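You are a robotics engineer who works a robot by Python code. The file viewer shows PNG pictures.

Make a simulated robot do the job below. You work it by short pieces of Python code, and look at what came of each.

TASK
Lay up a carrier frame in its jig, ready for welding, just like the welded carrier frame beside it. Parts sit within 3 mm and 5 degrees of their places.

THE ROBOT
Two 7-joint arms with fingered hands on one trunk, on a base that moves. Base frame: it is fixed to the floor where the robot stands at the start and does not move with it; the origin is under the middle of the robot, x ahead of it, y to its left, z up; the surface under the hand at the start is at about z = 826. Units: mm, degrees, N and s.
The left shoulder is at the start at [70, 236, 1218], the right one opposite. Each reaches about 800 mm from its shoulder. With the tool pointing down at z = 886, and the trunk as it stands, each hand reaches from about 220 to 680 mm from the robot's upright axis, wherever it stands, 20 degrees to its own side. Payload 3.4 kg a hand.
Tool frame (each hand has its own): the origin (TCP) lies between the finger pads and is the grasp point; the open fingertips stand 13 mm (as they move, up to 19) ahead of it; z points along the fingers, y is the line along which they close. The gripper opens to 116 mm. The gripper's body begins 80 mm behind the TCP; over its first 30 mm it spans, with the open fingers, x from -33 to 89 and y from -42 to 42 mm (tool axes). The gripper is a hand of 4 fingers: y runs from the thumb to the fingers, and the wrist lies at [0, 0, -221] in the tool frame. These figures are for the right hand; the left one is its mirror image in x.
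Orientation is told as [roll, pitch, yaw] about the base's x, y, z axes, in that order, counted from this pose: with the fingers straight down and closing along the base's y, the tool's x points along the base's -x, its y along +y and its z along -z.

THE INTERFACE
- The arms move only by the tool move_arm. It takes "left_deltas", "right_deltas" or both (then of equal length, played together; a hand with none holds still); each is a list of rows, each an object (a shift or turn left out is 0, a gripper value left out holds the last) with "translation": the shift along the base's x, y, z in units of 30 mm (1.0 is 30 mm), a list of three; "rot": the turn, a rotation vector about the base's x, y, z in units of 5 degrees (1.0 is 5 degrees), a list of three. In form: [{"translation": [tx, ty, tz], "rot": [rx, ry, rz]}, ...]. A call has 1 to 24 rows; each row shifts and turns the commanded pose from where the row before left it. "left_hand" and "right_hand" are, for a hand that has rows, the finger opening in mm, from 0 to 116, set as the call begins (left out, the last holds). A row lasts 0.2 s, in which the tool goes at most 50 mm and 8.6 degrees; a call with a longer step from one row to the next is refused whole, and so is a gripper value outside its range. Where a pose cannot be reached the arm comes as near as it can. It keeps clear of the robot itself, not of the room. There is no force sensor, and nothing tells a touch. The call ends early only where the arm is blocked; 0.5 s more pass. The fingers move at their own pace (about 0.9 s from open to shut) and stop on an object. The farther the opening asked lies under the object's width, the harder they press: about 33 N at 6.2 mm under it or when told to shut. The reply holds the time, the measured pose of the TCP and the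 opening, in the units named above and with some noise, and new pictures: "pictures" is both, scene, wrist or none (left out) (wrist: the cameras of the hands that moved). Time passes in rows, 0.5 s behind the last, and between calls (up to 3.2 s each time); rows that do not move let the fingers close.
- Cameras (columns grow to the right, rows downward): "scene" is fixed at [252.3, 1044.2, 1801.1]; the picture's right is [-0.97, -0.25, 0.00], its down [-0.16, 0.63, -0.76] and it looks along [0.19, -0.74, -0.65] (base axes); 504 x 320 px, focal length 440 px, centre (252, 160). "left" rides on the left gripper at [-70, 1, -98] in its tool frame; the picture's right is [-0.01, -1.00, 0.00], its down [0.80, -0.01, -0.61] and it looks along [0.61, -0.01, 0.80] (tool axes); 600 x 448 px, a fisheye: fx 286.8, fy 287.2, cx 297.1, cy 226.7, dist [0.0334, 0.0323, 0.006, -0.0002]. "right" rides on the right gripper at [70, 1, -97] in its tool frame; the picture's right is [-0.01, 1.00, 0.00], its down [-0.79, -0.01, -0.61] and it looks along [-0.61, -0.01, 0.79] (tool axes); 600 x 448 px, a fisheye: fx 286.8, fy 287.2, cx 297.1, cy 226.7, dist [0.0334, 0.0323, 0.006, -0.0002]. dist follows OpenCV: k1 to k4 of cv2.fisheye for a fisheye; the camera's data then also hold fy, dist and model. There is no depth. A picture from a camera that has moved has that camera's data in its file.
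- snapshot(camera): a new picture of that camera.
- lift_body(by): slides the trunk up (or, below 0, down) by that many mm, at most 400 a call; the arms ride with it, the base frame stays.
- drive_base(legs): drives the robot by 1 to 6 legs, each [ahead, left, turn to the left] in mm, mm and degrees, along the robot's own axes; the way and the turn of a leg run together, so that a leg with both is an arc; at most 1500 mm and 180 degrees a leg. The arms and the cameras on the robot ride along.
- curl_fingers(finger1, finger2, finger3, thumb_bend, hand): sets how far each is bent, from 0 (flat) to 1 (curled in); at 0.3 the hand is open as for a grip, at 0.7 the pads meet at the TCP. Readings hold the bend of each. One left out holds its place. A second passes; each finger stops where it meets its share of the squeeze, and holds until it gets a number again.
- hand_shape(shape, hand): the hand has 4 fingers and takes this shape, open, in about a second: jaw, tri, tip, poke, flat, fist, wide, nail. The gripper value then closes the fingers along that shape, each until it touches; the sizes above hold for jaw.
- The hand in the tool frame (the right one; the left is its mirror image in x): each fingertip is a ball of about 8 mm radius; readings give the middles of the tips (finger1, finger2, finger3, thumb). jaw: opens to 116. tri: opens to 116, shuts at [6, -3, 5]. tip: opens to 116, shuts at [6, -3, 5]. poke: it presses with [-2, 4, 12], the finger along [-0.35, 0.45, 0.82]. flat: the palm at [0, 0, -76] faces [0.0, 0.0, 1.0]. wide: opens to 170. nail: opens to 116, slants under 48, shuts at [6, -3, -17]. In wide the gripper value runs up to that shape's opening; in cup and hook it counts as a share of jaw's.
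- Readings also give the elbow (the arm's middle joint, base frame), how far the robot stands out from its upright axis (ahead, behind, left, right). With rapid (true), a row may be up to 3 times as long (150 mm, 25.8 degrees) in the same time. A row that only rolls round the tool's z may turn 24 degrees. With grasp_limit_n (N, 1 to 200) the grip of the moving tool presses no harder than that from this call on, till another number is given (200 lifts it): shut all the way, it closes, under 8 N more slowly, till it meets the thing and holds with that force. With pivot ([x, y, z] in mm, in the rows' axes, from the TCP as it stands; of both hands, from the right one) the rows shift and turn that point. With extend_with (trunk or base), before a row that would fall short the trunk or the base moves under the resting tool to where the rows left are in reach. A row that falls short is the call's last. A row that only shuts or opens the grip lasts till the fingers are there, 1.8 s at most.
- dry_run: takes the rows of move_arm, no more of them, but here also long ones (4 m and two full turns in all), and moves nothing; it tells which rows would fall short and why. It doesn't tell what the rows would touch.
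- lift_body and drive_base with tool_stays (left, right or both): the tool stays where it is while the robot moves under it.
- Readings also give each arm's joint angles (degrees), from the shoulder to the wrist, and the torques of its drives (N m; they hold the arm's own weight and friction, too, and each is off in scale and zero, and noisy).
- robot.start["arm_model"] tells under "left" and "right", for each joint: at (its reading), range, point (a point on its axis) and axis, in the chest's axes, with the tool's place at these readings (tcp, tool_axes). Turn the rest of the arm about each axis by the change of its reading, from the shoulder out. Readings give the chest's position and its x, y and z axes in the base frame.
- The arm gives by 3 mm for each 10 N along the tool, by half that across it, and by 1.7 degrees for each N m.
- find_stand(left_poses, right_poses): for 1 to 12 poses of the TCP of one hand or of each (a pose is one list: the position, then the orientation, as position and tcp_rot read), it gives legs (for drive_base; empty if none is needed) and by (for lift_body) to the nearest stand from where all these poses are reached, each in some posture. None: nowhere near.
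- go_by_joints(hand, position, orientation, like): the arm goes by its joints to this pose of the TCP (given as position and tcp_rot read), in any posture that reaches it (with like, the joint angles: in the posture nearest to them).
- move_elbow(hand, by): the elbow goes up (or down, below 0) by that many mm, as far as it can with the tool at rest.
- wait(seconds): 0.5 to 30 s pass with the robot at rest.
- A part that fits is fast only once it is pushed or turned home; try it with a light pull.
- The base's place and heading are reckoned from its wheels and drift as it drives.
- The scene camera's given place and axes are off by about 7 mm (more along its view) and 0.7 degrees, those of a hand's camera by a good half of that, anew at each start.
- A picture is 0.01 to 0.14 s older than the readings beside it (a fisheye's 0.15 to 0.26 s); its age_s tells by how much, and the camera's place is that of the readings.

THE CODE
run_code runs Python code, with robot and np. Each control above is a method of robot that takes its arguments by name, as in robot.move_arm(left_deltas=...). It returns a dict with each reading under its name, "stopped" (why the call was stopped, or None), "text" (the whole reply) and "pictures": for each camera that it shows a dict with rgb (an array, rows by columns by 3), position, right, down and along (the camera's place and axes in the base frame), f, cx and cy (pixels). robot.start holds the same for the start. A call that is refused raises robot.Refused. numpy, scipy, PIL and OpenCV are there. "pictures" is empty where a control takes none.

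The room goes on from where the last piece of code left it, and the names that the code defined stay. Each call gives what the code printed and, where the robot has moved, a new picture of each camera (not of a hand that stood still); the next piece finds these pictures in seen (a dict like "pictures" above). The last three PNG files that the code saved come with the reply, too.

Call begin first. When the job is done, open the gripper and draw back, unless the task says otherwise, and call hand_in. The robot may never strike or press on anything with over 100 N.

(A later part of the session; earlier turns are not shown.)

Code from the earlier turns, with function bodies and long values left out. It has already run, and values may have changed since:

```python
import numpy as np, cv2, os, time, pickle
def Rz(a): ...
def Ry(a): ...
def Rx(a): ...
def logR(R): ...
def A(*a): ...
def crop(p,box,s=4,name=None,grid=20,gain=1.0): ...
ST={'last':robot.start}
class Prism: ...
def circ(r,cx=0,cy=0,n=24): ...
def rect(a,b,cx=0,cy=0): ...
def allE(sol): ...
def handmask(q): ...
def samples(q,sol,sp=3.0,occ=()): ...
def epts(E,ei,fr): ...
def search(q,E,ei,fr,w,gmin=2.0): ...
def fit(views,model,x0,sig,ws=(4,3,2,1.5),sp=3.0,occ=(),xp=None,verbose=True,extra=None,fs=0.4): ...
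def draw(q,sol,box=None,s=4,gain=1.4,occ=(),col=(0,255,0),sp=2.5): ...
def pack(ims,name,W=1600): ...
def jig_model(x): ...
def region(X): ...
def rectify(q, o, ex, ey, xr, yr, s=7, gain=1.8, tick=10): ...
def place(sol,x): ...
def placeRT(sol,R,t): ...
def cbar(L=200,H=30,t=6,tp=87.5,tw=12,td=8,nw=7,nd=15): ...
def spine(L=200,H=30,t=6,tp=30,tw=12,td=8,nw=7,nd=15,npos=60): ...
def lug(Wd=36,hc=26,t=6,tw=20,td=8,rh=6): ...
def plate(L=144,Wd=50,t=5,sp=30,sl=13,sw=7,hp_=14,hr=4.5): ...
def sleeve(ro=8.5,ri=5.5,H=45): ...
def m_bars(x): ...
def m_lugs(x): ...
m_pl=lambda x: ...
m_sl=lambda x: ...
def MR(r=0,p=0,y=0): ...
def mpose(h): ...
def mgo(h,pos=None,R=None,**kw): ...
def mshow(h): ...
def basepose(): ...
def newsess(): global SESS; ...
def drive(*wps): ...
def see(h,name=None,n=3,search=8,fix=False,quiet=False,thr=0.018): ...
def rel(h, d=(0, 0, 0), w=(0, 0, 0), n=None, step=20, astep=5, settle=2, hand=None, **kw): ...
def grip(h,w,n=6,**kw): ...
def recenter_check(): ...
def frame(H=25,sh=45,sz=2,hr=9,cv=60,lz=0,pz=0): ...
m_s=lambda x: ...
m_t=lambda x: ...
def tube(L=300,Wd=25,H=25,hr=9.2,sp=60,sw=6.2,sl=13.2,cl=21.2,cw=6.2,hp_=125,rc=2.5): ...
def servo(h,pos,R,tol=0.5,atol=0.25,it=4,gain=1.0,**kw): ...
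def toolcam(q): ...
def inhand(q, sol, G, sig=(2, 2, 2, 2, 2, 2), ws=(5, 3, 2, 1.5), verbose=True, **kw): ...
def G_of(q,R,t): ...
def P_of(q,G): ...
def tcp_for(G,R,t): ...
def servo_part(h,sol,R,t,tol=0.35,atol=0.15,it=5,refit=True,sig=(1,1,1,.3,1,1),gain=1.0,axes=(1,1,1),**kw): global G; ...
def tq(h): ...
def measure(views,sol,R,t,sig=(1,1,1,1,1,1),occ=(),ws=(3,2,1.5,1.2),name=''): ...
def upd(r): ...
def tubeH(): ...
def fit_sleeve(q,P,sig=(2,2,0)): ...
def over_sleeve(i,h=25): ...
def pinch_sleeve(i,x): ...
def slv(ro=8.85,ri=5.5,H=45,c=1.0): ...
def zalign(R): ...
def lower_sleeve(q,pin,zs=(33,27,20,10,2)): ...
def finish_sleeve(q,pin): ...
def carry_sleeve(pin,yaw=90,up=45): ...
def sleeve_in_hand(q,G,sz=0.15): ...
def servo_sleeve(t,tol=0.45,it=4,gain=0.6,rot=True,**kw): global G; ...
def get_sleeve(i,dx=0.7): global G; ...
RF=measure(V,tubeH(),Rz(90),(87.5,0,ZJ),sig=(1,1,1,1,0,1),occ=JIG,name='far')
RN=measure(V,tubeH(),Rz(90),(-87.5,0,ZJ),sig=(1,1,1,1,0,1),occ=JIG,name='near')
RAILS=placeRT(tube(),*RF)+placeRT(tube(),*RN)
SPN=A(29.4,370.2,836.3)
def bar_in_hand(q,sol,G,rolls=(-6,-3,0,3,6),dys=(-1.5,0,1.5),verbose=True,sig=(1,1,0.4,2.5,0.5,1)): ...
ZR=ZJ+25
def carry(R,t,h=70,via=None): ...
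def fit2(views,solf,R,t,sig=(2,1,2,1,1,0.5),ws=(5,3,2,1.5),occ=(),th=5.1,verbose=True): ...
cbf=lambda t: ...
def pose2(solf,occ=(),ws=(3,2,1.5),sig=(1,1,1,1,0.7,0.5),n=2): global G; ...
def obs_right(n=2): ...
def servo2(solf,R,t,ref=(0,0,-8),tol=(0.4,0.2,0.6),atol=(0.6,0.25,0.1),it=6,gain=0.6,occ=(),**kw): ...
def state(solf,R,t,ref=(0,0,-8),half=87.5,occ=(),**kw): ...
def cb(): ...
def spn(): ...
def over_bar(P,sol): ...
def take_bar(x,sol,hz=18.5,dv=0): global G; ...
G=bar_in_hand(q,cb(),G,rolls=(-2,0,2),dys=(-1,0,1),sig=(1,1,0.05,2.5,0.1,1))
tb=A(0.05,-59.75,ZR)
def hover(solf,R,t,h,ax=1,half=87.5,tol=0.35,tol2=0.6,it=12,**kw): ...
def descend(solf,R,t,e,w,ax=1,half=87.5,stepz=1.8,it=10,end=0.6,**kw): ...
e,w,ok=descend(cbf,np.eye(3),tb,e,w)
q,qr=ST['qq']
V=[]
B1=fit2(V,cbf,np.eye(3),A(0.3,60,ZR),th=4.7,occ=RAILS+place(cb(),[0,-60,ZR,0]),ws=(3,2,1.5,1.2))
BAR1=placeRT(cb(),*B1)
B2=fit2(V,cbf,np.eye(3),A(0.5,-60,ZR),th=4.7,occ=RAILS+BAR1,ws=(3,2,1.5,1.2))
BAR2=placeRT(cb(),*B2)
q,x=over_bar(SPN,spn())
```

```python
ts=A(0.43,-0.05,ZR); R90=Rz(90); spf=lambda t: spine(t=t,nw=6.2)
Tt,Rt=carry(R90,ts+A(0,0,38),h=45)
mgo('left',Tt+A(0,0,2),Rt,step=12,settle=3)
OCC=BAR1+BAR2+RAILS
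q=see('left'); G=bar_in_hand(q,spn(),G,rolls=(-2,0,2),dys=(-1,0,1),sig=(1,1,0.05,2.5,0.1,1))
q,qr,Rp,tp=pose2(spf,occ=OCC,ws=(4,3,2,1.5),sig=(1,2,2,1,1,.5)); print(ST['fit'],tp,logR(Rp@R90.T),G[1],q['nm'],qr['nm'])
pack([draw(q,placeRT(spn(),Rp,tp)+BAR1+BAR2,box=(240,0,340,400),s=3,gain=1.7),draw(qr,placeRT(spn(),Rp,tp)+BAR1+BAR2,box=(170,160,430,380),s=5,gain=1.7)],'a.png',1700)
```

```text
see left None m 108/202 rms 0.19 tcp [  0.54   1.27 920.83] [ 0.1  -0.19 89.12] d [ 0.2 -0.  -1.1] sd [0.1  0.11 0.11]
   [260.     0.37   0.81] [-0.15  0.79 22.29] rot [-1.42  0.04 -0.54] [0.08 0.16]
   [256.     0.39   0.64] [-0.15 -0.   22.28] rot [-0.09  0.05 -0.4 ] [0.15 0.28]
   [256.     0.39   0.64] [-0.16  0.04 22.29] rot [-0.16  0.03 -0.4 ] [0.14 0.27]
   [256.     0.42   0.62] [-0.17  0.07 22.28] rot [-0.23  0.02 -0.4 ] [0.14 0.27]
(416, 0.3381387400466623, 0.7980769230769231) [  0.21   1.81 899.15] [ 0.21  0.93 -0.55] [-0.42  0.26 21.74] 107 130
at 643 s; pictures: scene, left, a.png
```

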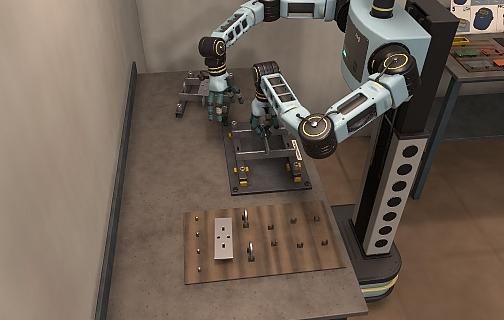

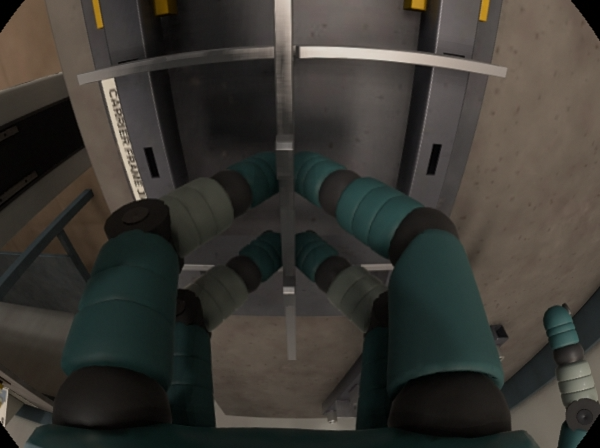

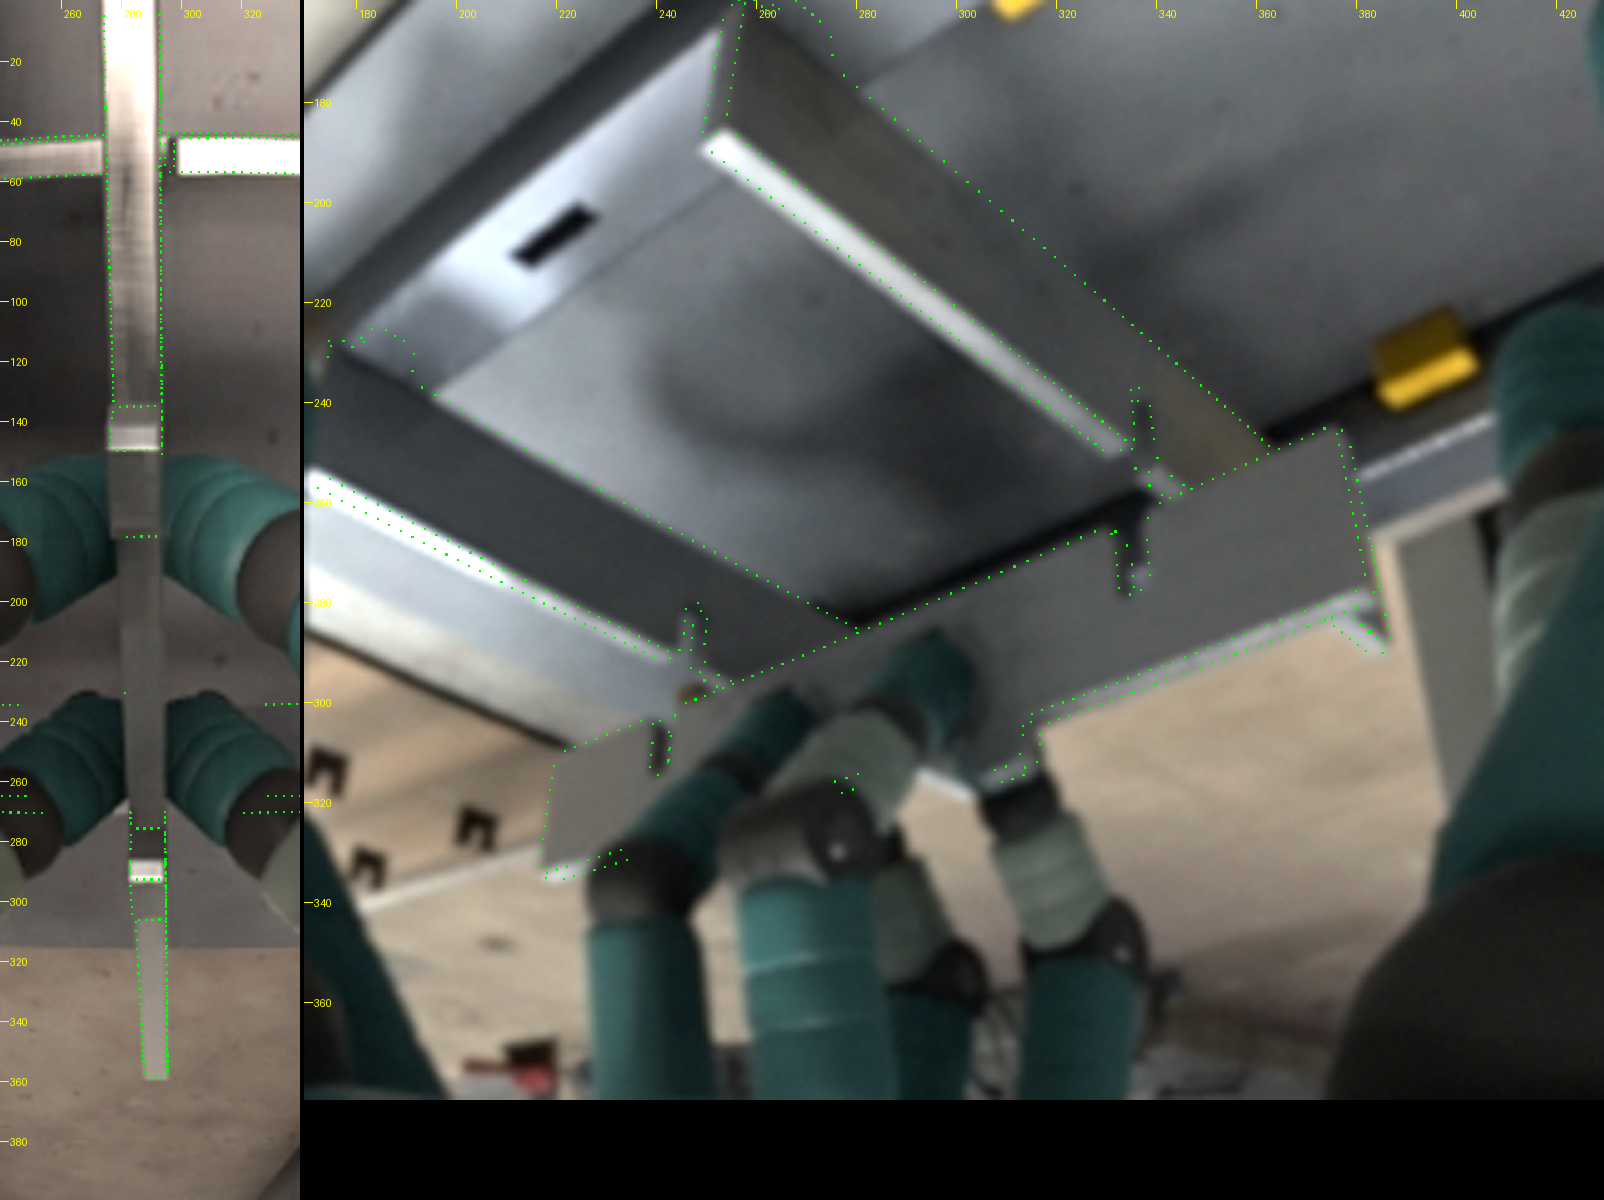

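```python
kw=dict(ref=(0,0,15),occ=OCC)
e,w,ok=hover(spf,R90,ts,33,ax=0,half=60,tol=0.6,tol2=0.7,it=6,**kw); print(ok)
assert abs(e[:2]).max()<1.2
for z in (25,18):
    rel('left',(0.4*e[0],0.4*e[1],e[2]+z),step=2,settle=3); e,w=state(spf,R90,ts,half=60,**kw)
    assert abs(e[2]+z)<1.8 and abs(w[0])<1
e,w,ok=hover(spf,R90,ts,17.5,ax=0,half=60,tol=0.5,tol2=0.6,it=5,**kw); print(ok)
q,qr=ST['qq']; Rp,tp=P_of(q,G)
pack([draw(q,placeRT(spn(),Rp,tp)+BAR1+BAR2,box=(240,0,340,400),s=3,gain=1.7),draw(qr,placeRT(spn(),Rp,tp)+BAR1+BAR2,box=(170,160,430,380),s=5,gain=1.7)],'a.png',1700)
```

```text
fit 433 0.33 0.72 e [  0.27  -1.34 -40.85] w [ 0.03 -1.32  0.34] ends [  0.63 -40.88] [ -0.09 -40.82] G [ 0.03  0.67 22.3 ] tcpz 920.92 tq [11.4  -0.17  2.69 -0.04 -0.02]
  fit 438 0.39 0.71 e [  0.67  -0.84 -34.81] w [ 0.36 -0.05  0.39] ends [  1.08 -35.19] [  0.27 -34.43] G [ 0.13  0.57 22.2 ] tcpz 914.79 tq [11.07 -0.17  2.74 -0.12 -0.06]
  fit 440 0.52 0.64 e [  0.56  -0.74 -33.5 ] w [ 0.37  0.06 -0.05] ends [  0.5  -33.89] [  0.61 -33.11] G [ 0.06  0.45 22.07] tcpz 913.34 tq [11.63 -1.08  2.28 -0.05  0.  ]
  fit 424 0.41 0.71 e [  0.47   0.65 -33.25] w [-0.23  0.39  0.07] ends [  0.55 -33.01] [  0.4 -33.5] G [-0.18  0.23 21.77] tcpz 912.80 tq [11.63 -0.57  2.85 -0.05  0.02]
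True
  fit 410 0.43 0.68 e [  0.7   -0.03 -24.72] w [-0.27  0.3   0.05] ends [  0.74 -24.43] [  0.65 -25.01] G [-0.23  0.27 21.74] tcpz 904.23 tq [11.59 -0.34  2.64 -0.07  0.01]
  fit 316 0.34 0.82 e [  0.35   0.85 -17.37] w [-0.23  0.26  0.14] ends [  0.5  -17.13] [  0.2  -17.61] G [-0.12  0.27 21.94] tcpz 897.08 tq [11.11 -0.87  2.65 -0.05 -0.02]
  fit 313 0.33 0.82 e [  0.32   0.79 -17.37] w [-0.21  0.2   0.16] ends [  0.49 -17.15] [  0.16 -17.59] G [-0.1   0.29 21.97] tcpz 897.11 tq [11.11 -0.87  2.65 -0.05 -0.02]
  fit 311 0.33 0.82 e [  0.13  -0.05 -17.9 ] w [-0.22  0.18  0.19] ends [  0.33 -17.67] [ -0.07 -18.13] G [-0.01  0.35 22.15] tcpz 897.82 tq [11.56 -0.3   2.66 -0.06  0.02]
True
at 650 s; pictures: scene, left, a.png
```

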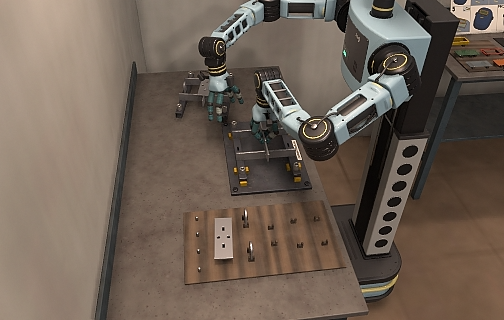

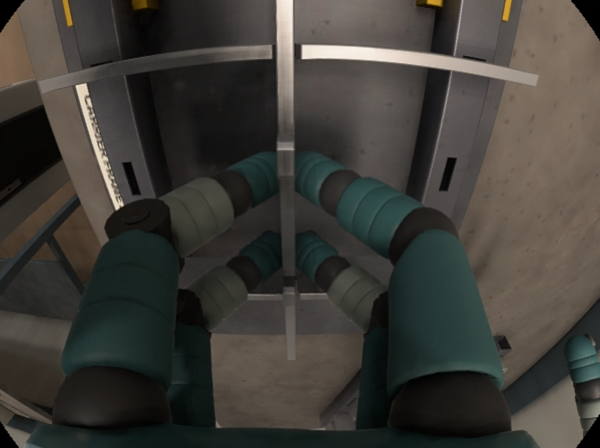

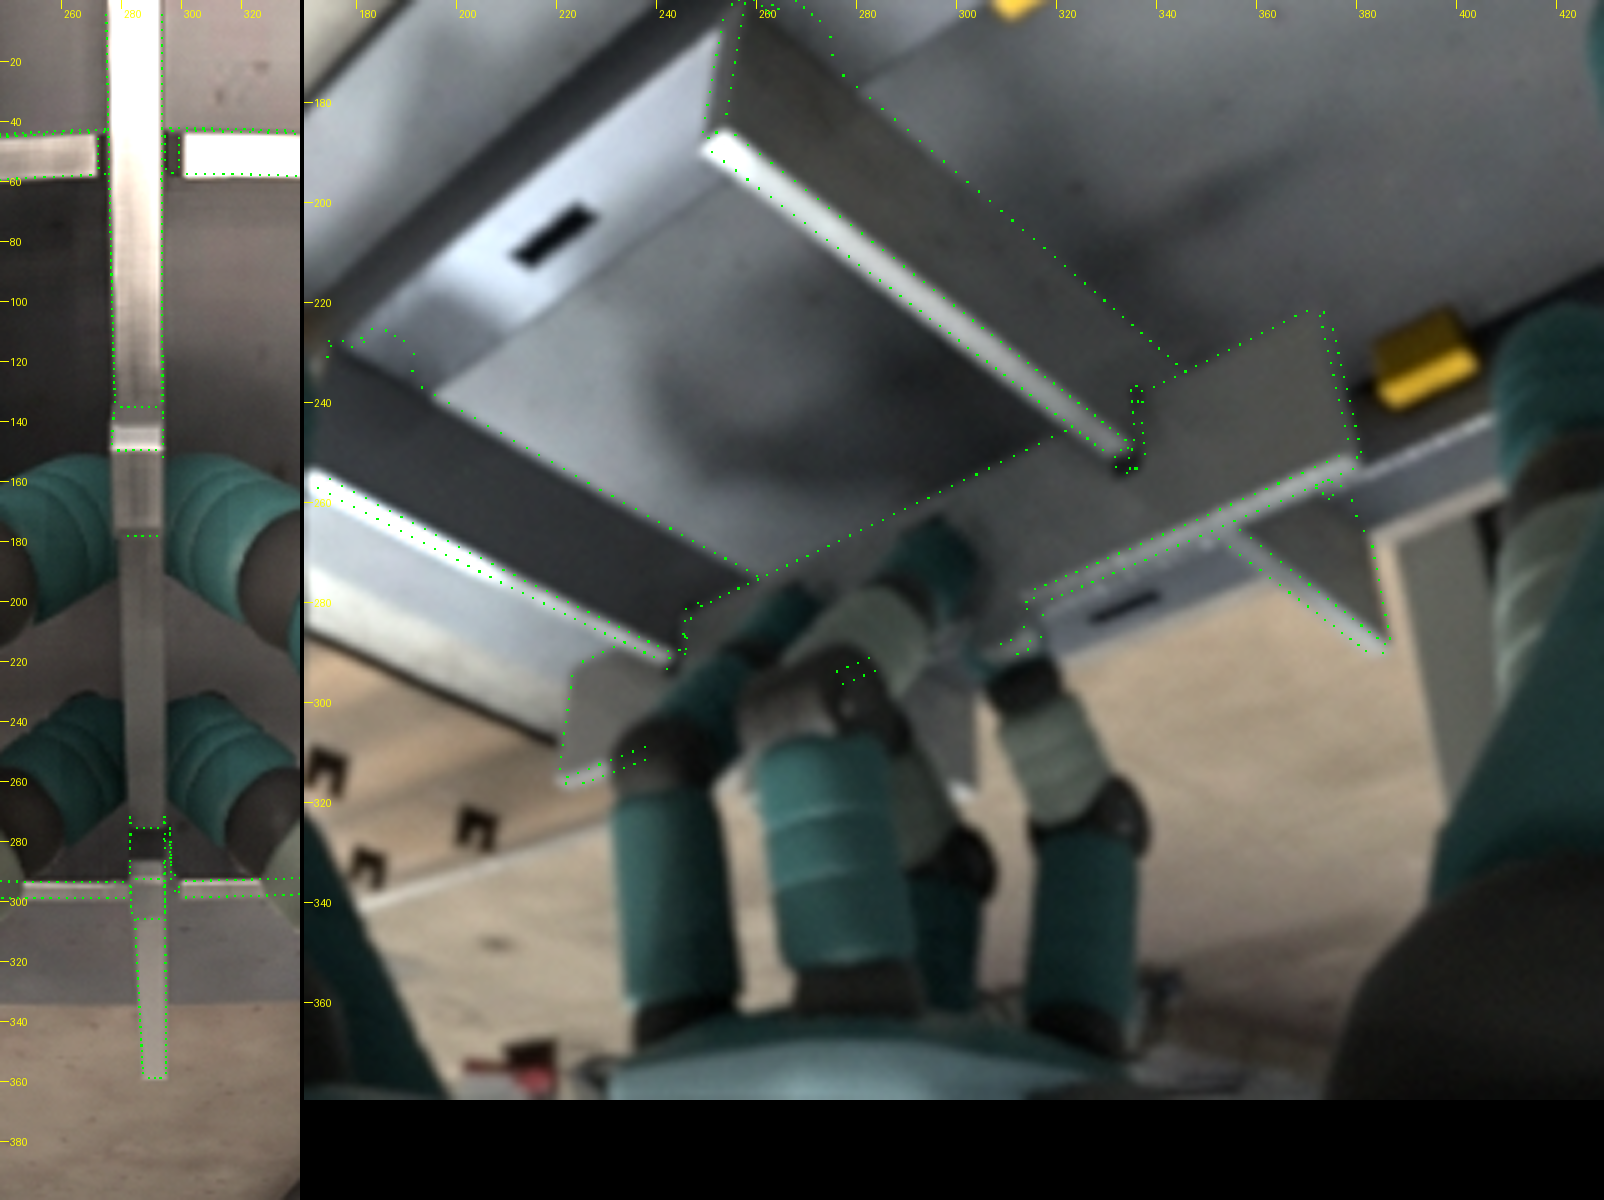

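```python
e,w,ok=descend(spf,R90,ts,e,w,ax=0,half=60,stepz=2.2,it=12,end=0.4,**kw); print(ok)
q,qr=ST['qq']; Rp,tp=P_of(q,G)
pack([draw(qr,placeRT(spn(),Rp,tp)+BAR1+BAR2,box=(170,160,430,380),s=4,gain=1.7)],'a.png',1700)
```

```text
fit 317 0.36 0.81 e [  1.62   0.35 -15.44] w [-0.14  0.47  0.38] ends [  2.02 -15.29] [  1.22 -15.6 ] G [-0.04  0.06 21.93] tcpz 895.14 tq [11.12 -1.1   2.48 -0.04 -0.04]
  fit 304 0.37 0.77 e [ -0.79   0.38 -13.86] w [-0.14  0.58  0.35] ends [ -0.43 -13.71] [ -1.16 -14.  ] G [-0.06  0.   21.83] tcpz 893.46 tq [11.44 -0.34  2.75 -0.09 -0.02]
  fit 376 0.29 0.80 e [  0.16   0.22 -11.13] w [-0.09  0.46  0.3 ] ends [  0.47 -11.04] [ -0.15 -11.22] G [ 0.08  0.01 22.06] tcpz 890.96 tq [11.23 -0.46  2.75 -0.06  0.  ]
  fit 294 0.37 0.74 e [-0.    1.08 -9.05] w [-0.21  0.46  0.35] ends [ 0.36 -8.83] [-0.37 -9.27] G [-0.1   0.06 21.84] tcpz 888.65 tq [11.32 -0.69  2.72 -0.05 -0.01]
  fit 366 0.34 0.75 e [-0.62  0.03 -7.77] w [-0.18  0.79  0.42] ends [-0.19 -7.57] [-1.06 -7.96] G [-0.12 -0.25 21.73] tcpz 887.26 tq [11.31 -0.03  2.57 -0.17  0.12]
  fit 366 0.45 0.66 e [-0.03 -0.64 -5.6 ] w [-0.13  0.88  0.55] ends [ 0.54 -5.46] [-0.6  -5.75] G [-0.05 -0.25 21.93] tcpz 885.29 tq [11.07  0.27  2.71 -0.03  0.36]
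  fit 350 0.31 0.73 e [ 0.28  0.19 -2.9 ] w [-0.18  0.6   0.46] ends [ 0.76 -2.7 ] [-0.2  -3.09] G [ 0.04 -0.06 22.12] tcpz 882.78 tq [11.53 -0.97  2.78 -0.05 -0.01]
  fit 277 0.36 0.73 e [ 0.17  0.39 -0.48] w [-0.07  0.46  0.5 ] ends [ 0.7 -0.4] [-0.35 -0.56] G [ 0.23  0.07 22.33] tcpz 880.57 tq [11.55 -0.45  2.9  -0.04 -0.01]
  fit 280 0.37 0.72 e [ 0.11  0.36 -0.52] w [-0.05  0.38  0.52] ends [ 0.66 -0.47] [-0.44 -0.57] G [ 0.21  0.14 22.29] tcpz 880.58 tq [11.26 -0.65  2.99 -0.02  0.01]
  fit 274 0.38 0.74 e [ 0.73 -0.21  0.67] w [0.11 0.26 0.49] ends [1.25 0.55] [0.22 0.78] G [ 0.39  0.18 22.35] tcpz 879.45 tq [11.5   0.34  2.81 -0.15  0.21]
True
at 662 s; pictures: scene, left, a.png
```

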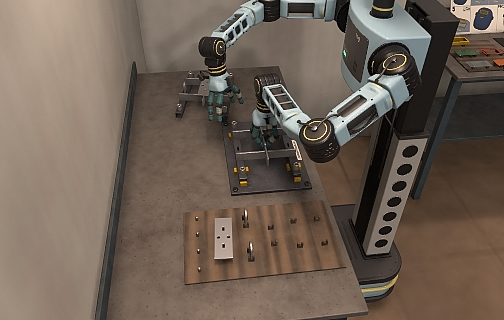

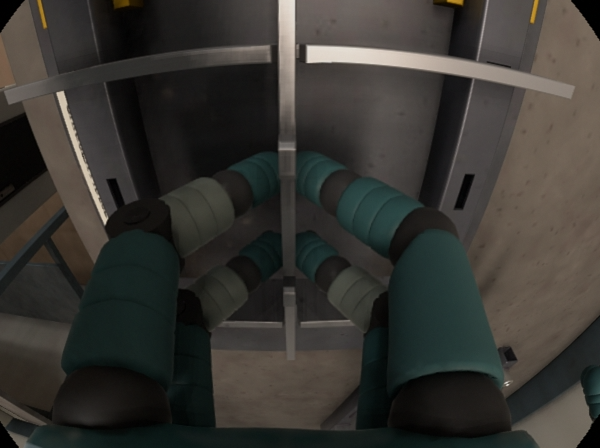

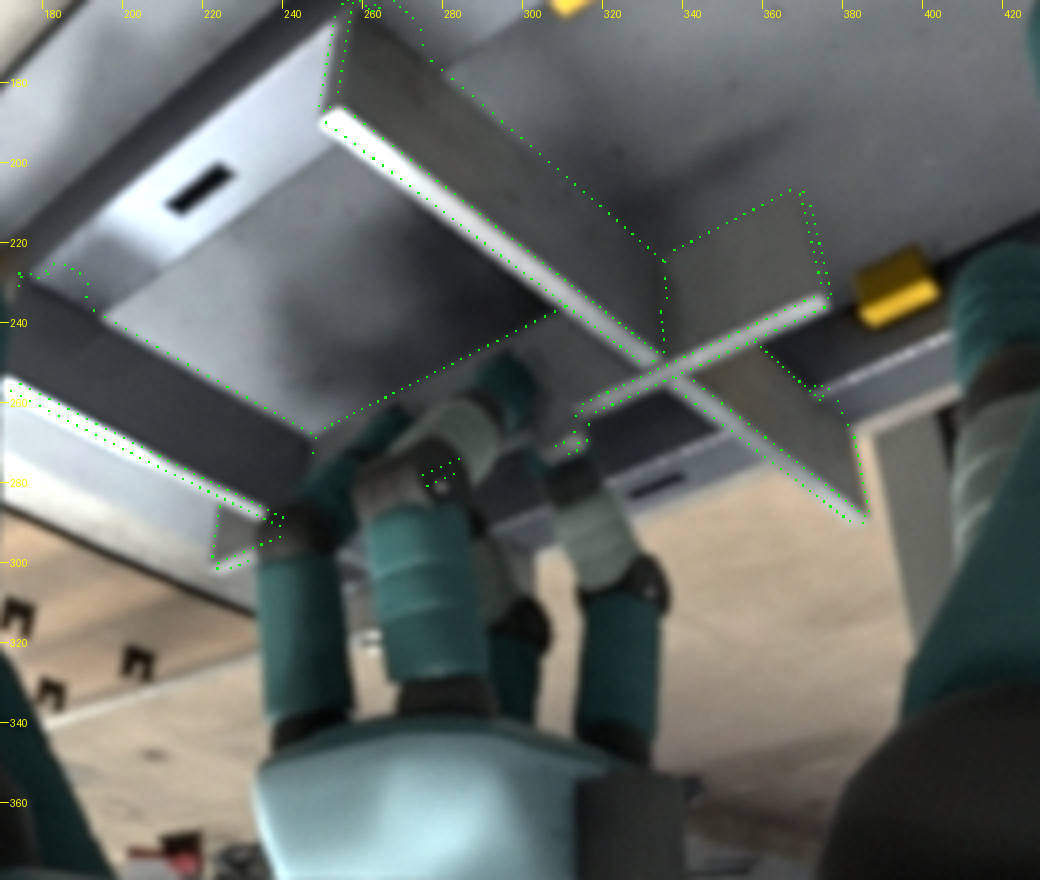

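```python
grip('left',30,n=5); rel('left',(0,0,75),step=10,settle=2)
qr=see('right'); mgo('right',(90,-260,1000),MR(0,-10,120))
V=[]
for i,(P,O) in enumerate([((0,30,950),(0,0,90)),((10,0,945),(0,0,0)),((-20,0,950),(0,0,40))]):
    mgo('left',P,MR(*O),settle=3,hand=100); V.append(see('left','y%d'%i))
SP=fit2(V,spf,R90,ts,th=4.9,occ=OCC,ws=(4,3,2,1.5,1.2)); SPINE=placeRT(spn(),*SP)
B1=fit2(V,cbf,*B1,th=4.9,occ=RAILS+BAR2+SPINE,ws=(3,2,1.5,1.2)); BAR1=placeRT(cb(),*B1)
B2=fit2(V,cbf,*B2,th=4.9,occ=RAILS+BAR1+SPINE,ws=(3,2,1.5,1.2)); BAR2=placeRT(cb(),*B2)
for n,P,R,t in (('spine',SP,R90,A(0,0,ZR)),('b1',B1,np.eye(3),A(0,60,ZR)),('b2',B2,np.eye(3),A(0,-60,ZR))): print(n,P[1]-t,logR(P[0]@R.T))
print('tabs',[SP[1]+SP[0]@A(s*30,0,38) for s in (-1,1)])
pack([draw(k,SPINE,s=3,gain=1.5,occ=OCC) for k in V],'a.png',1900)
```

```text
grip left 30.5 [[-19.4, 23.0, 3.5], [19.4, 23.1, 4.2], [18.9, -23.0, 4.9], [-17.9, -23.9, 5.5]]
  see right None m 115/208 rms 0.20 tcp [ 115.26 -108.37  949.01] [  0.12 -12.29 140.01] d [ 0.2 -0.2 -1.1] sd [0.16 0.13 0.09]
  see left y0 m 109/193 rms 0.16 tcp [ -1.63  29.59 949.66] [-0.07  0.4  90.11] d [-0.3  0.9 -1.3] sd [0.12 0.13 0.13]
  see left y1 m 80/174 rms 0.13 tcp [ 11.91  -1.   945.72] [ 0.19  0.25 -0.1 ] d [ 0.7  0.1 -0.6] sd [0.24 0.12 0.09]
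  see left y2 m 57/181 rms 0.20 tcp [-20.34   2.03 949.58] [-0.01 -0.28 39.92] d [-0.1  0.2 -0.3] sd [0.17 0.14 0.09]
  fit2 n=766 med=0.15 in=0.99 [ -0.19   0.97 857.56] dw [ 0.11 -0.06 -0.57] t 4.71 sd [0.05 0.08 0.08 0.09 0.09 0.03]
  fit2 n=746 med=0.13 in=0.97 [  0.61  60.53 857.67] dw [ 0.16  0.11 -0.17] t 4.85 sd [0.11 0.03 0.06 0.07 0.06 0.02]
  fit2 n=674 med=0.16 in=0.97 [ -0.44 -59.61 857.44] dw [ 0.02 -0.2   0.04] t 5.04 sd [0.11 0.08 0.1  0.13 0.09 0.05]
spine [-0.19  0.97 -0.21] [ 0.11 -0.06 -0.57]
b1 [ 0.61  0.53 -0.11] [-0.01  0.23 -0.13]
b2 [-0.44  0.39 -0.33] [-0.31 -0.02 -0.2 ]
tabs [array([ -0.53, -29.1 , 895.5 ]), array([  0.07,  30.9 , 895.62])]
at 675 s; pictures: scene, right, left, a.png
```

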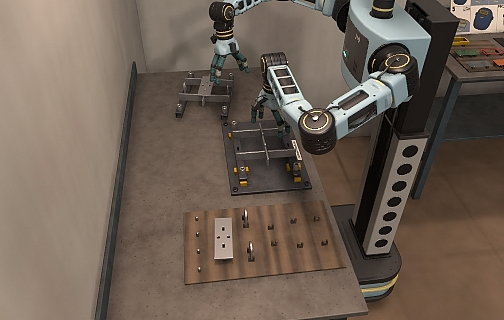

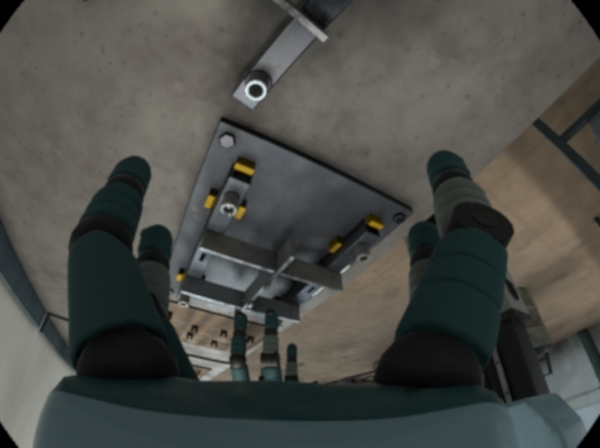

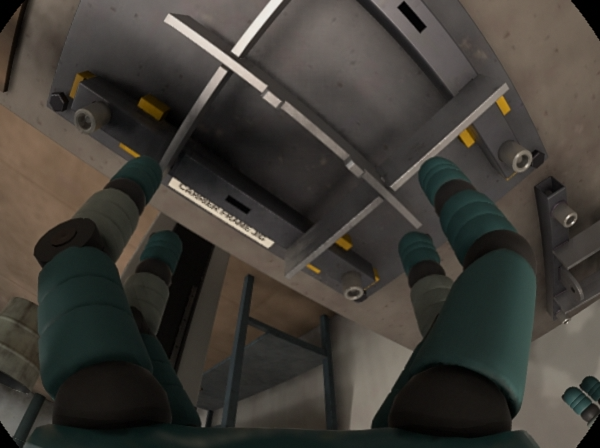

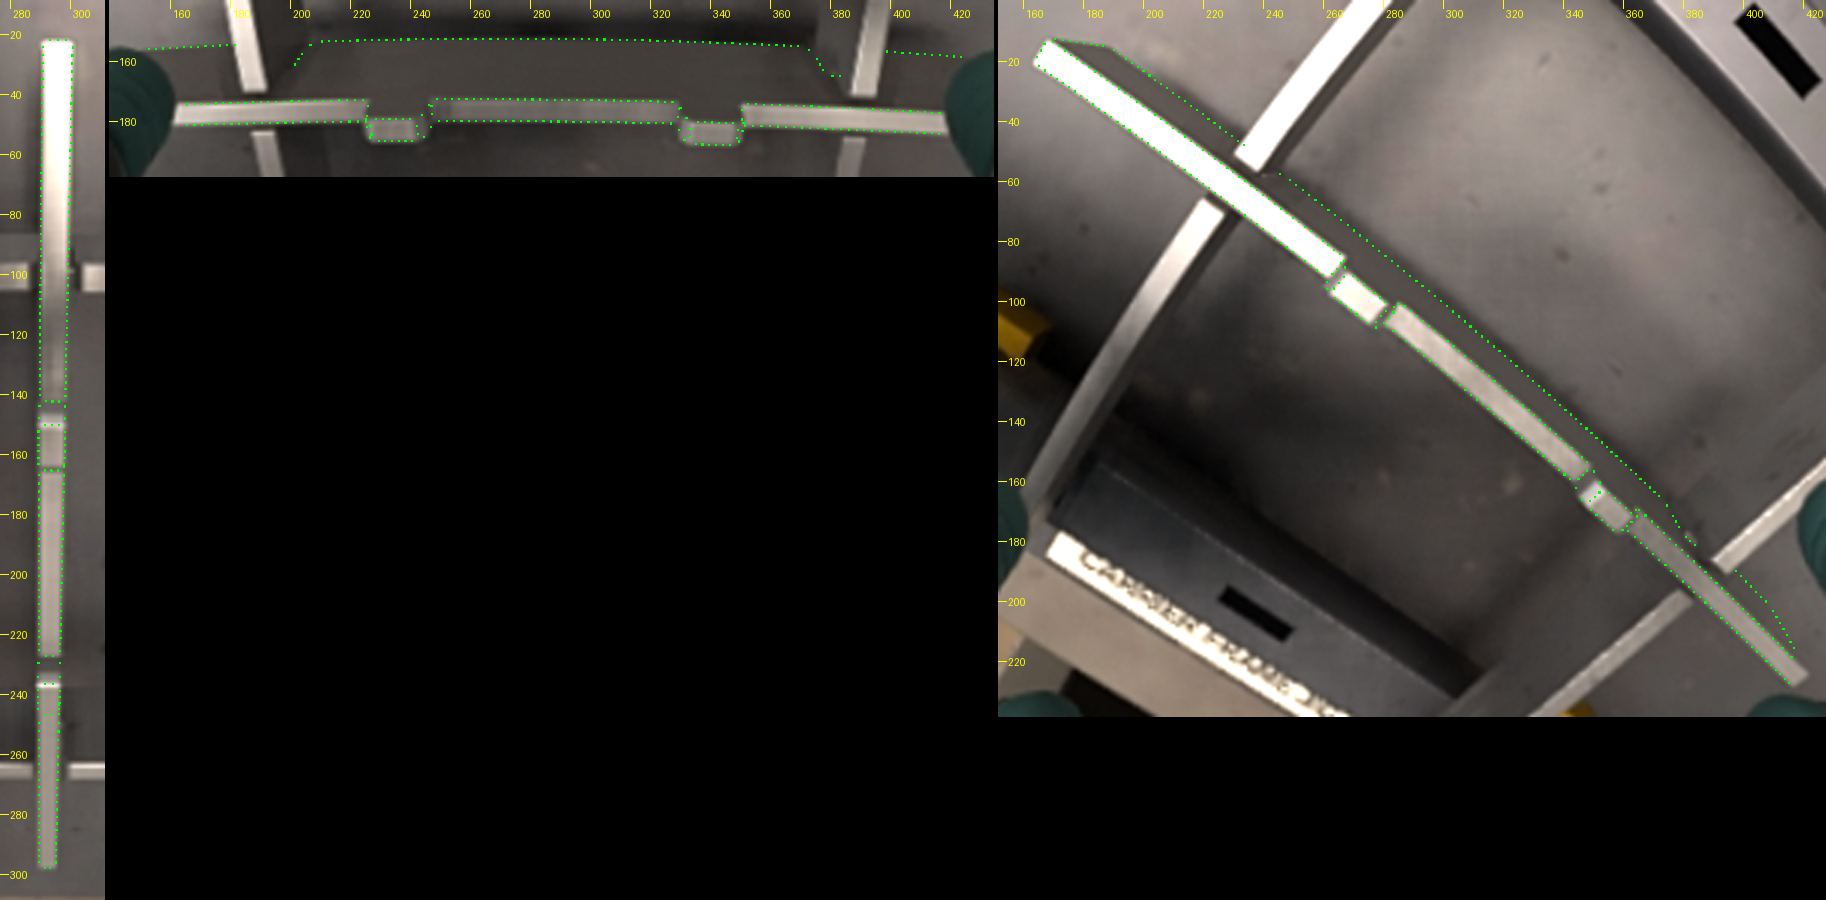

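```python
lgf=lambda t: lug(hc=28,t=t,tw=19.8,rh=5.9)
def lg(): return lgf(4.75)
LUG=[A(99.85,310.3,836.5),A(99.7,430.2,836.5)]
def over_lug(P):
    mgo('left',A(P[0],P[1]-16,975),MR(0,0,90),hand=30,step=35); mgo('left',P+A(0,-16,70),MR(0,0,90),step=15,settle=3)
    q=see('left'); x=fit([q],lambda x: place(lg(),x),np.r_[P,90],[2,2,0,1.5],ws=(8,6,4,2.5,1.5)); return q,x
mgo('left',(40,150,985),MR(0,0,90))
q,x=over_lug(LUG[0]); mshow('left')
pack([draw(q,place(lg(),x),box=(230,70,350,230),s=6,gain=1.6)],'a.png')
```

```text
see left None m 51/69 rms 0.16 tcp [100.34 292.12 903.42] [ 0.15 -0.1  90.  ] d [ 0.2 -0.6 -0.1] sd [0.25 0.21 0.22]
fit n=99 med=0.25 in=0.74 x [100.12 310.01 836.5   89.95] sd [0.06 0.16 0.   0.33]
left t 680.2 map [100.9 292.7 902.9] [ 0.1 -0.1 90. ] w 29.7 q [61.3, 59.2, -68.1, 90.4, -104.4, 87.0, 29.1]
at 680 s; pictures: scene, left, a.png
```

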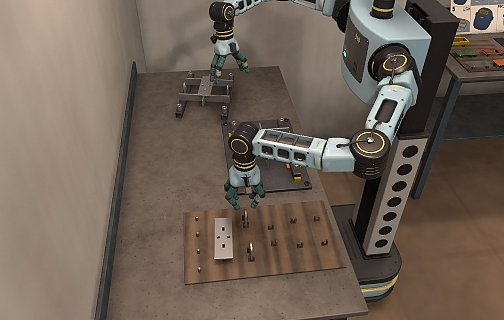

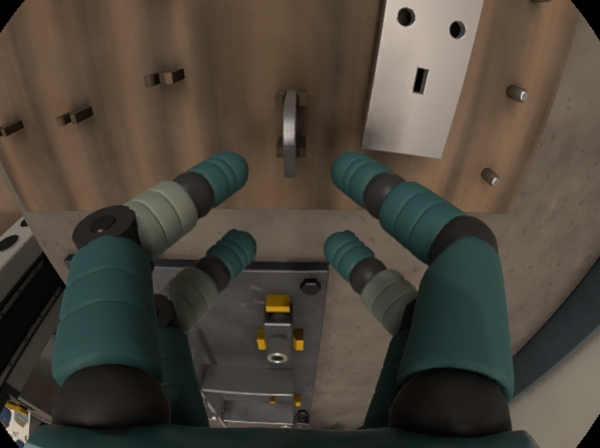

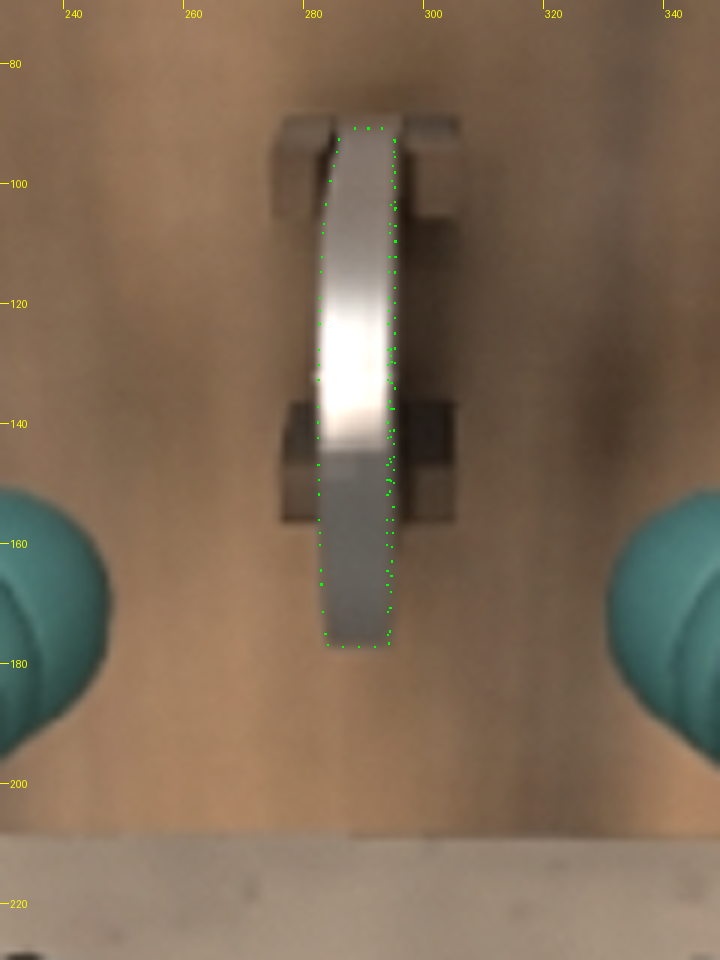

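```python
def lug_in_hand(q,G,verbose=True,sig=(0.7,1,0.15,2.5,1.5,2.5),wide=True):
    res=[]
    for a in ((-3,0,3) if wide else (0,)):
      for b in ((-3,0,3) if wide else (0,)):
        for dy in ((-1.2,0,1.2) if wide else (0,)):
            c=G[1]+G[0][:,2]*15.5; R=Rz(b)@Rx(a)@G[0]; t=c-R[:,2]*15.5+A(0,dy,0)
            G2=inhand(q,lg(),(R,t),sig=sig,ws=(4,2.5,1.5),verbose=False,sp=2); res.append((ST['fit'][0]*ST['fit'][2],G2,ST['fit'],ST['sd']))
    res.sort(key=lambda r:-r[0]); ST['fit']=res[0][2]
    if verbose:
        for r in res[:4]: print('  ',np.round(r[2],2),r[1][1],'rot',logR(r[1][0]@Ry(180)),r[3])
    return res[0][1]
def take_lug(x):
    global G
    off=A(0,-16,20.8); q=see('left',n=2,quiet=True); rel('left',x[:3]+off-q['T'],step=8,settle=3)
    for k in range(4):
        q=see('left',n=2,quiet=True); x=fit([q],lambda x: place(lg(),x),x,[2,2,0,1],ws=(8,6,4,2.5,1.5),verbose=False); e=x[:3]+off-q['T']
        print('  m',q['nm'],ST['fit'],x,'err',e)
        if abs(e[0])<0.6 and abs(e).max()<1.0: break
        if k<3: rel('left',e*0.6,settle=3)
    assert abs(e).max()<2 and ST['fit'][0]>50
    G=G_of(q,Rz(x[3]),x[:3]); print('  G',G[1]); a=draw(toolcam(q),placeRT(lg(),*G),box=(240,90,340,250),s=5,gain=1.7)
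    grip('left',0,n=8,grasp_limit_n=22)
    rel('left',(0,0,25),step=4,settle=2); q2=see('left',quiet=True,n=3); G=lug_in_hand(q2,G)
    pack([a,draw(toolcam(q2),placeRT(lg(),*G),box=(240,90,340,250),s=5,gain=1.7)],'c.png'); return q2
q=take_lug(x)
```

```text
m 11 (150, 0.44264337926959724, 0.7133333333333334) [100.53 310.22 836.5   90.66] err [0.93 0.16 1.53]
  m 11 (137, 0.3745406421360981, 0.781021897810219) [100.24 310.07 836.5   90.09] err [-0.23  0.12  0.37]
  G [-16.1    0.18  20.45]
  grip left 0.2 [[-19.0, 8.4, 4.9], [19.1, 4.0, 4.5], [18.5, -4.9, 4.2], [-17.8, -6.8, 4.3]]
   [96.    0.32  0.86] [-16.43   0.24  20.43] rot [2.11 0.87 0.29] [0.14 0.13 0.15 0.14 0.94 0.38]
   [98.    0.28  0.85] [-16.46   0.16  20.41] rot [ 2.15  0.48 -0.01] [0.15 0.12 0.15 0.13 0.94 0.41]
   [96.    0.29  0.85] [-16.46   0.16  20.41] rot [2.18 0.68 0.1 ] [0.14 0.12 0.15 0.14 0.92 0.4 ]
   [96.    0.32  0.85] [-16.43   0.19  20.41] rot [2.18 1.01 0.34] [0.14 0.12 0.15 0.14 0.92 0.4 ]
at 688 s; pictures: scene, left, c.png
```

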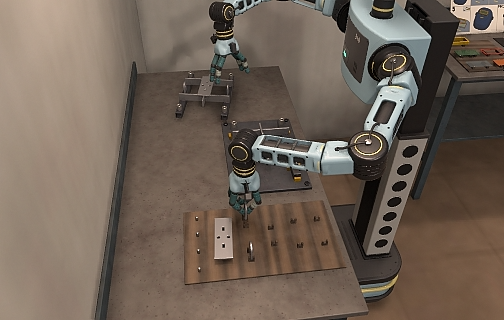

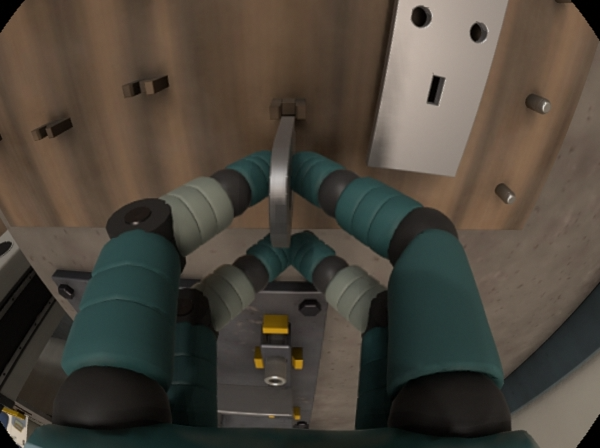

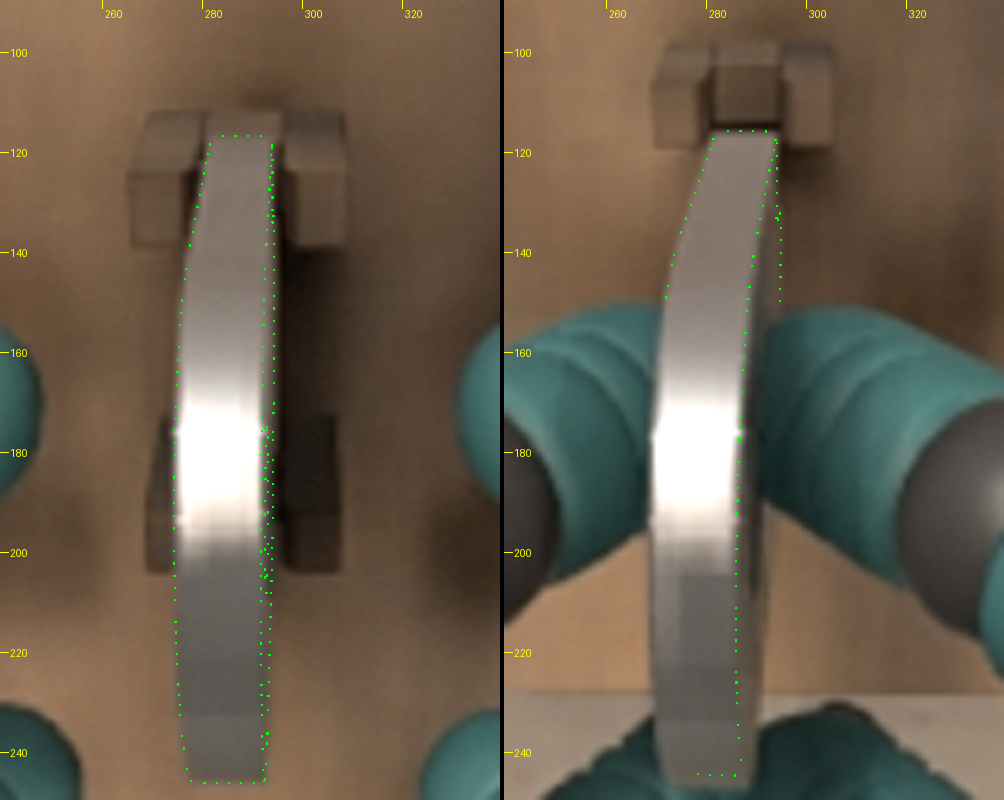

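```python
import inspect
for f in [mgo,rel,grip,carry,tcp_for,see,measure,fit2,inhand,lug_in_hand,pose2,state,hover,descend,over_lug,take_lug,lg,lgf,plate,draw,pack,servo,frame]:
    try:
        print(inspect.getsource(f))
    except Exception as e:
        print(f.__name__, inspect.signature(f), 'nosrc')
print(G)
print(RF,RN)
mshow('left');mshow('right')
```

```text
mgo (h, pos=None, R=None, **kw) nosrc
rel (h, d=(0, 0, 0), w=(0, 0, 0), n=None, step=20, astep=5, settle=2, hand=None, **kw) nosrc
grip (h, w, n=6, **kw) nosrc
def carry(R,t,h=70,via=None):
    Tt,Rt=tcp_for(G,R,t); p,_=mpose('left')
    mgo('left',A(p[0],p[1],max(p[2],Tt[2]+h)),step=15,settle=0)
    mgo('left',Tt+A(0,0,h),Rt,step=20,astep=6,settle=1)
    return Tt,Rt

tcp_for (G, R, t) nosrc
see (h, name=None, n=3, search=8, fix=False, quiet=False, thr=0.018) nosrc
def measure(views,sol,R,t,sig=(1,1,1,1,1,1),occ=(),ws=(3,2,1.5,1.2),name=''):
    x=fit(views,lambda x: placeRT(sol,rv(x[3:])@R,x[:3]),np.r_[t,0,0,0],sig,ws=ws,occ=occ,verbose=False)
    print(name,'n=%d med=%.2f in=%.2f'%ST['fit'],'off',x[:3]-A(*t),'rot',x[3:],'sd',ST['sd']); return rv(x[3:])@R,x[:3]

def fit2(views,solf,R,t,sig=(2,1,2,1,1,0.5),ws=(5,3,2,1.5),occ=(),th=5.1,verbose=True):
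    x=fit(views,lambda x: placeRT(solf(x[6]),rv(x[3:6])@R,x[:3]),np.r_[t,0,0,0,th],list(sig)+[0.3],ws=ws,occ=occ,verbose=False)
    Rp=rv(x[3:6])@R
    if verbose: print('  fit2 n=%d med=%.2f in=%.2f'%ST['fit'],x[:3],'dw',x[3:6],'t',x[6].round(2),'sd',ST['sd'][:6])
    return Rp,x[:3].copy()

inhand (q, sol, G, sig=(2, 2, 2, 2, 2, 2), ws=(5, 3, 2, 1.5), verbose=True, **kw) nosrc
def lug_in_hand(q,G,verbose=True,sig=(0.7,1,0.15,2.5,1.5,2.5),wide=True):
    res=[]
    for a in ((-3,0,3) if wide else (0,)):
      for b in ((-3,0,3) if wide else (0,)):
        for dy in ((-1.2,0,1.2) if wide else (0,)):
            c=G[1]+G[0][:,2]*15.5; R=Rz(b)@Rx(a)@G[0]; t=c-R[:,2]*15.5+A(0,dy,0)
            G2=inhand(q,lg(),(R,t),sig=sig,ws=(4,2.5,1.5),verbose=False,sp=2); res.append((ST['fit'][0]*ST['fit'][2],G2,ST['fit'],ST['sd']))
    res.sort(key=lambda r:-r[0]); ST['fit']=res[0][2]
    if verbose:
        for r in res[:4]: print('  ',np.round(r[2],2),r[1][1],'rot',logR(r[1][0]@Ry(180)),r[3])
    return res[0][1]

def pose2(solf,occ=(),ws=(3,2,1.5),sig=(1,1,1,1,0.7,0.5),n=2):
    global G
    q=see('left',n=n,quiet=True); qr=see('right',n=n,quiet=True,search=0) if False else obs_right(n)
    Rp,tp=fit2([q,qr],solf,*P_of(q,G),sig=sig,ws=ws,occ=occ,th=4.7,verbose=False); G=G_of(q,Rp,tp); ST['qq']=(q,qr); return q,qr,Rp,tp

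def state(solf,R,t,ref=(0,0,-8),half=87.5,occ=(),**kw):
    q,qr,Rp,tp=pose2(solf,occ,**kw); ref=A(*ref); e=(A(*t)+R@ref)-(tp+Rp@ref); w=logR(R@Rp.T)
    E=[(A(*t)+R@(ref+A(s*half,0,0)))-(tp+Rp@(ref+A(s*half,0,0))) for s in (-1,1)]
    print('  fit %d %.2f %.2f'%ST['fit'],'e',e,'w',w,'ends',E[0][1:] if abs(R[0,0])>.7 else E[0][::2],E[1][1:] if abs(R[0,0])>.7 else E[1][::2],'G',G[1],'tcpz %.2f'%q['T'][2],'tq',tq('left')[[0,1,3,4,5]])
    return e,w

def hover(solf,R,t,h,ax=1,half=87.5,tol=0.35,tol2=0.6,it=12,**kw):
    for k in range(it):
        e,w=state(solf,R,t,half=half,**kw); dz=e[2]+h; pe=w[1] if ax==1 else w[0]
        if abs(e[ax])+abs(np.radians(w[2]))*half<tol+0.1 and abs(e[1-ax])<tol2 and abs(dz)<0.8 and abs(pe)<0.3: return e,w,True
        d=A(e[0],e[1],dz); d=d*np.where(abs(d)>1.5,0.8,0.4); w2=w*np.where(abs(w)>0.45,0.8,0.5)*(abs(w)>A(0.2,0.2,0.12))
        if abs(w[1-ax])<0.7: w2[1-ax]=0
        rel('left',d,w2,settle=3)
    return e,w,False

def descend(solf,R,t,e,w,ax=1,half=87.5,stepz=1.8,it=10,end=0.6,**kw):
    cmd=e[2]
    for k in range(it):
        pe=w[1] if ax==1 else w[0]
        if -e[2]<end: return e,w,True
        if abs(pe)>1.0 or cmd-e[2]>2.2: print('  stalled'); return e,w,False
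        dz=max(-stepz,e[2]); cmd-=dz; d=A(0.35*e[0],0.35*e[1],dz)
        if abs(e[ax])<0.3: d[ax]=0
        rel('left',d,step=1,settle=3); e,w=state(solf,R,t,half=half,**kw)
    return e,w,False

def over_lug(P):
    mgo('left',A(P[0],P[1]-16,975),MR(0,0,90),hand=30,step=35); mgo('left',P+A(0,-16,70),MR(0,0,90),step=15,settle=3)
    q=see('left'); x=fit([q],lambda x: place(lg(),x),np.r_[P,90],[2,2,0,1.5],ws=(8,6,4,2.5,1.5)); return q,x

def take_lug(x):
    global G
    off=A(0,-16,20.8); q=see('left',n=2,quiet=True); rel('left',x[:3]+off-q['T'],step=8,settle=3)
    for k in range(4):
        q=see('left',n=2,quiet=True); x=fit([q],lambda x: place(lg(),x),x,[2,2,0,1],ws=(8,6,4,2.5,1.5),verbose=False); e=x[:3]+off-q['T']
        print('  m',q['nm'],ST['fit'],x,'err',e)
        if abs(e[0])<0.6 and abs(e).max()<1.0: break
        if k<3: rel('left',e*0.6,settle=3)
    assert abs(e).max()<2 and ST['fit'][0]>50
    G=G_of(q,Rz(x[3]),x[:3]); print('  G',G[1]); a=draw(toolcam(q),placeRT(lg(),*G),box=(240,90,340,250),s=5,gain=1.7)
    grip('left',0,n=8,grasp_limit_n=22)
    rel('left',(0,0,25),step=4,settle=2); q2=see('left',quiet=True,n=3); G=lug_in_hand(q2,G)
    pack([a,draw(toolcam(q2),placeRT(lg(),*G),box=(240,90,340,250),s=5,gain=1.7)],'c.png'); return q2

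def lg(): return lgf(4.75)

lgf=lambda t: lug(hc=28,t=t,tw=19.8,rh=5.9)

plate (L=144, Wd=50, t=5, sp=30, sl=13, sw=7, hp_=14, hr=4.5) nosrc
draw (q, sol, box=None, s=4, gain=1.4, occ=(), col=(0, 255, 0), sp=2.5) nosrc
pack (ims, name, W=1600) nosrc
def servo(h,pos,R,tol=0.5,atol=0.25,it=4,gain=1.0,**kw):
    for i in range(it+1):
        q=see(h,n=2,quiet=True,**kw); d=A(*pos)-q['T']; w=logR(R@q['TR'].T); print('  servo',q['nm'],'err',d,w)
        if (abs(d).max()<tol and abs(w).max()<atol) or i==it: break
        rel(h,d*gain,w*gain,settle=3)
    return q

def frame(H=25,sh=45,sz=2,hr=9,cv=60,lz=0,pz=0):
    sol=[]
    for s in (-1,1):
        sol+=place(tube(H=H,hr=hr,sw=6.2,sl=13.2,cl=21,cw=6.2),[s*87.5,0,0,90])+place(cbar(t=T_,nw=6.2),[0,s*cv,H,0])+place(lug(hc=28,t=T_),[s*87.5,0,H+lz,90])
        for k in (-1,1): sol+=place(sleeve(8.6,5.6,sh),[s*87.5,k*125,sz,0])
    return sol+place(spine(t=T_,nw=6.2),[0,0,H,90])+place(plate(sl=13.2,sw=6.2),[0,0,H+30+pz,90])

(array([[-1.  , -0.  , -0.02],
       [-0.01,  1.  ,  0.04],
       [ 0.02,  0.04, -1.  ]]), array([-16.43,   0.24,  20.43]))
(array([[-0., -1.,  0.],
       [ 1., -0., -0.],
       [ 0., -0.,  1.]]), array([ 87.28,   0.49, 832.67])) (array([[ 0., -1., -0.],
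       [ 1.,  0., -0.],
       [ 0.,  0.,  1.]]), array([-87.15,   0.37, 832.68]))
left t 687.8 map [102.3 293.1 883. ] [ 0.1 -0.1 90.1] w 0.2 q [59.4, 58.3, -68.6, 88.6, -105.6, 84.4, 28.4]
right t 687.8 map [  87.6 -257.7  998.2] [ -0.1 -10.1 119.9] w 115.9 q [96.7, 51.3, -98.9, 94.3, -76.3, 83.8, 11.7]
at 688 s; pictures: none, as the robot has not moved
```

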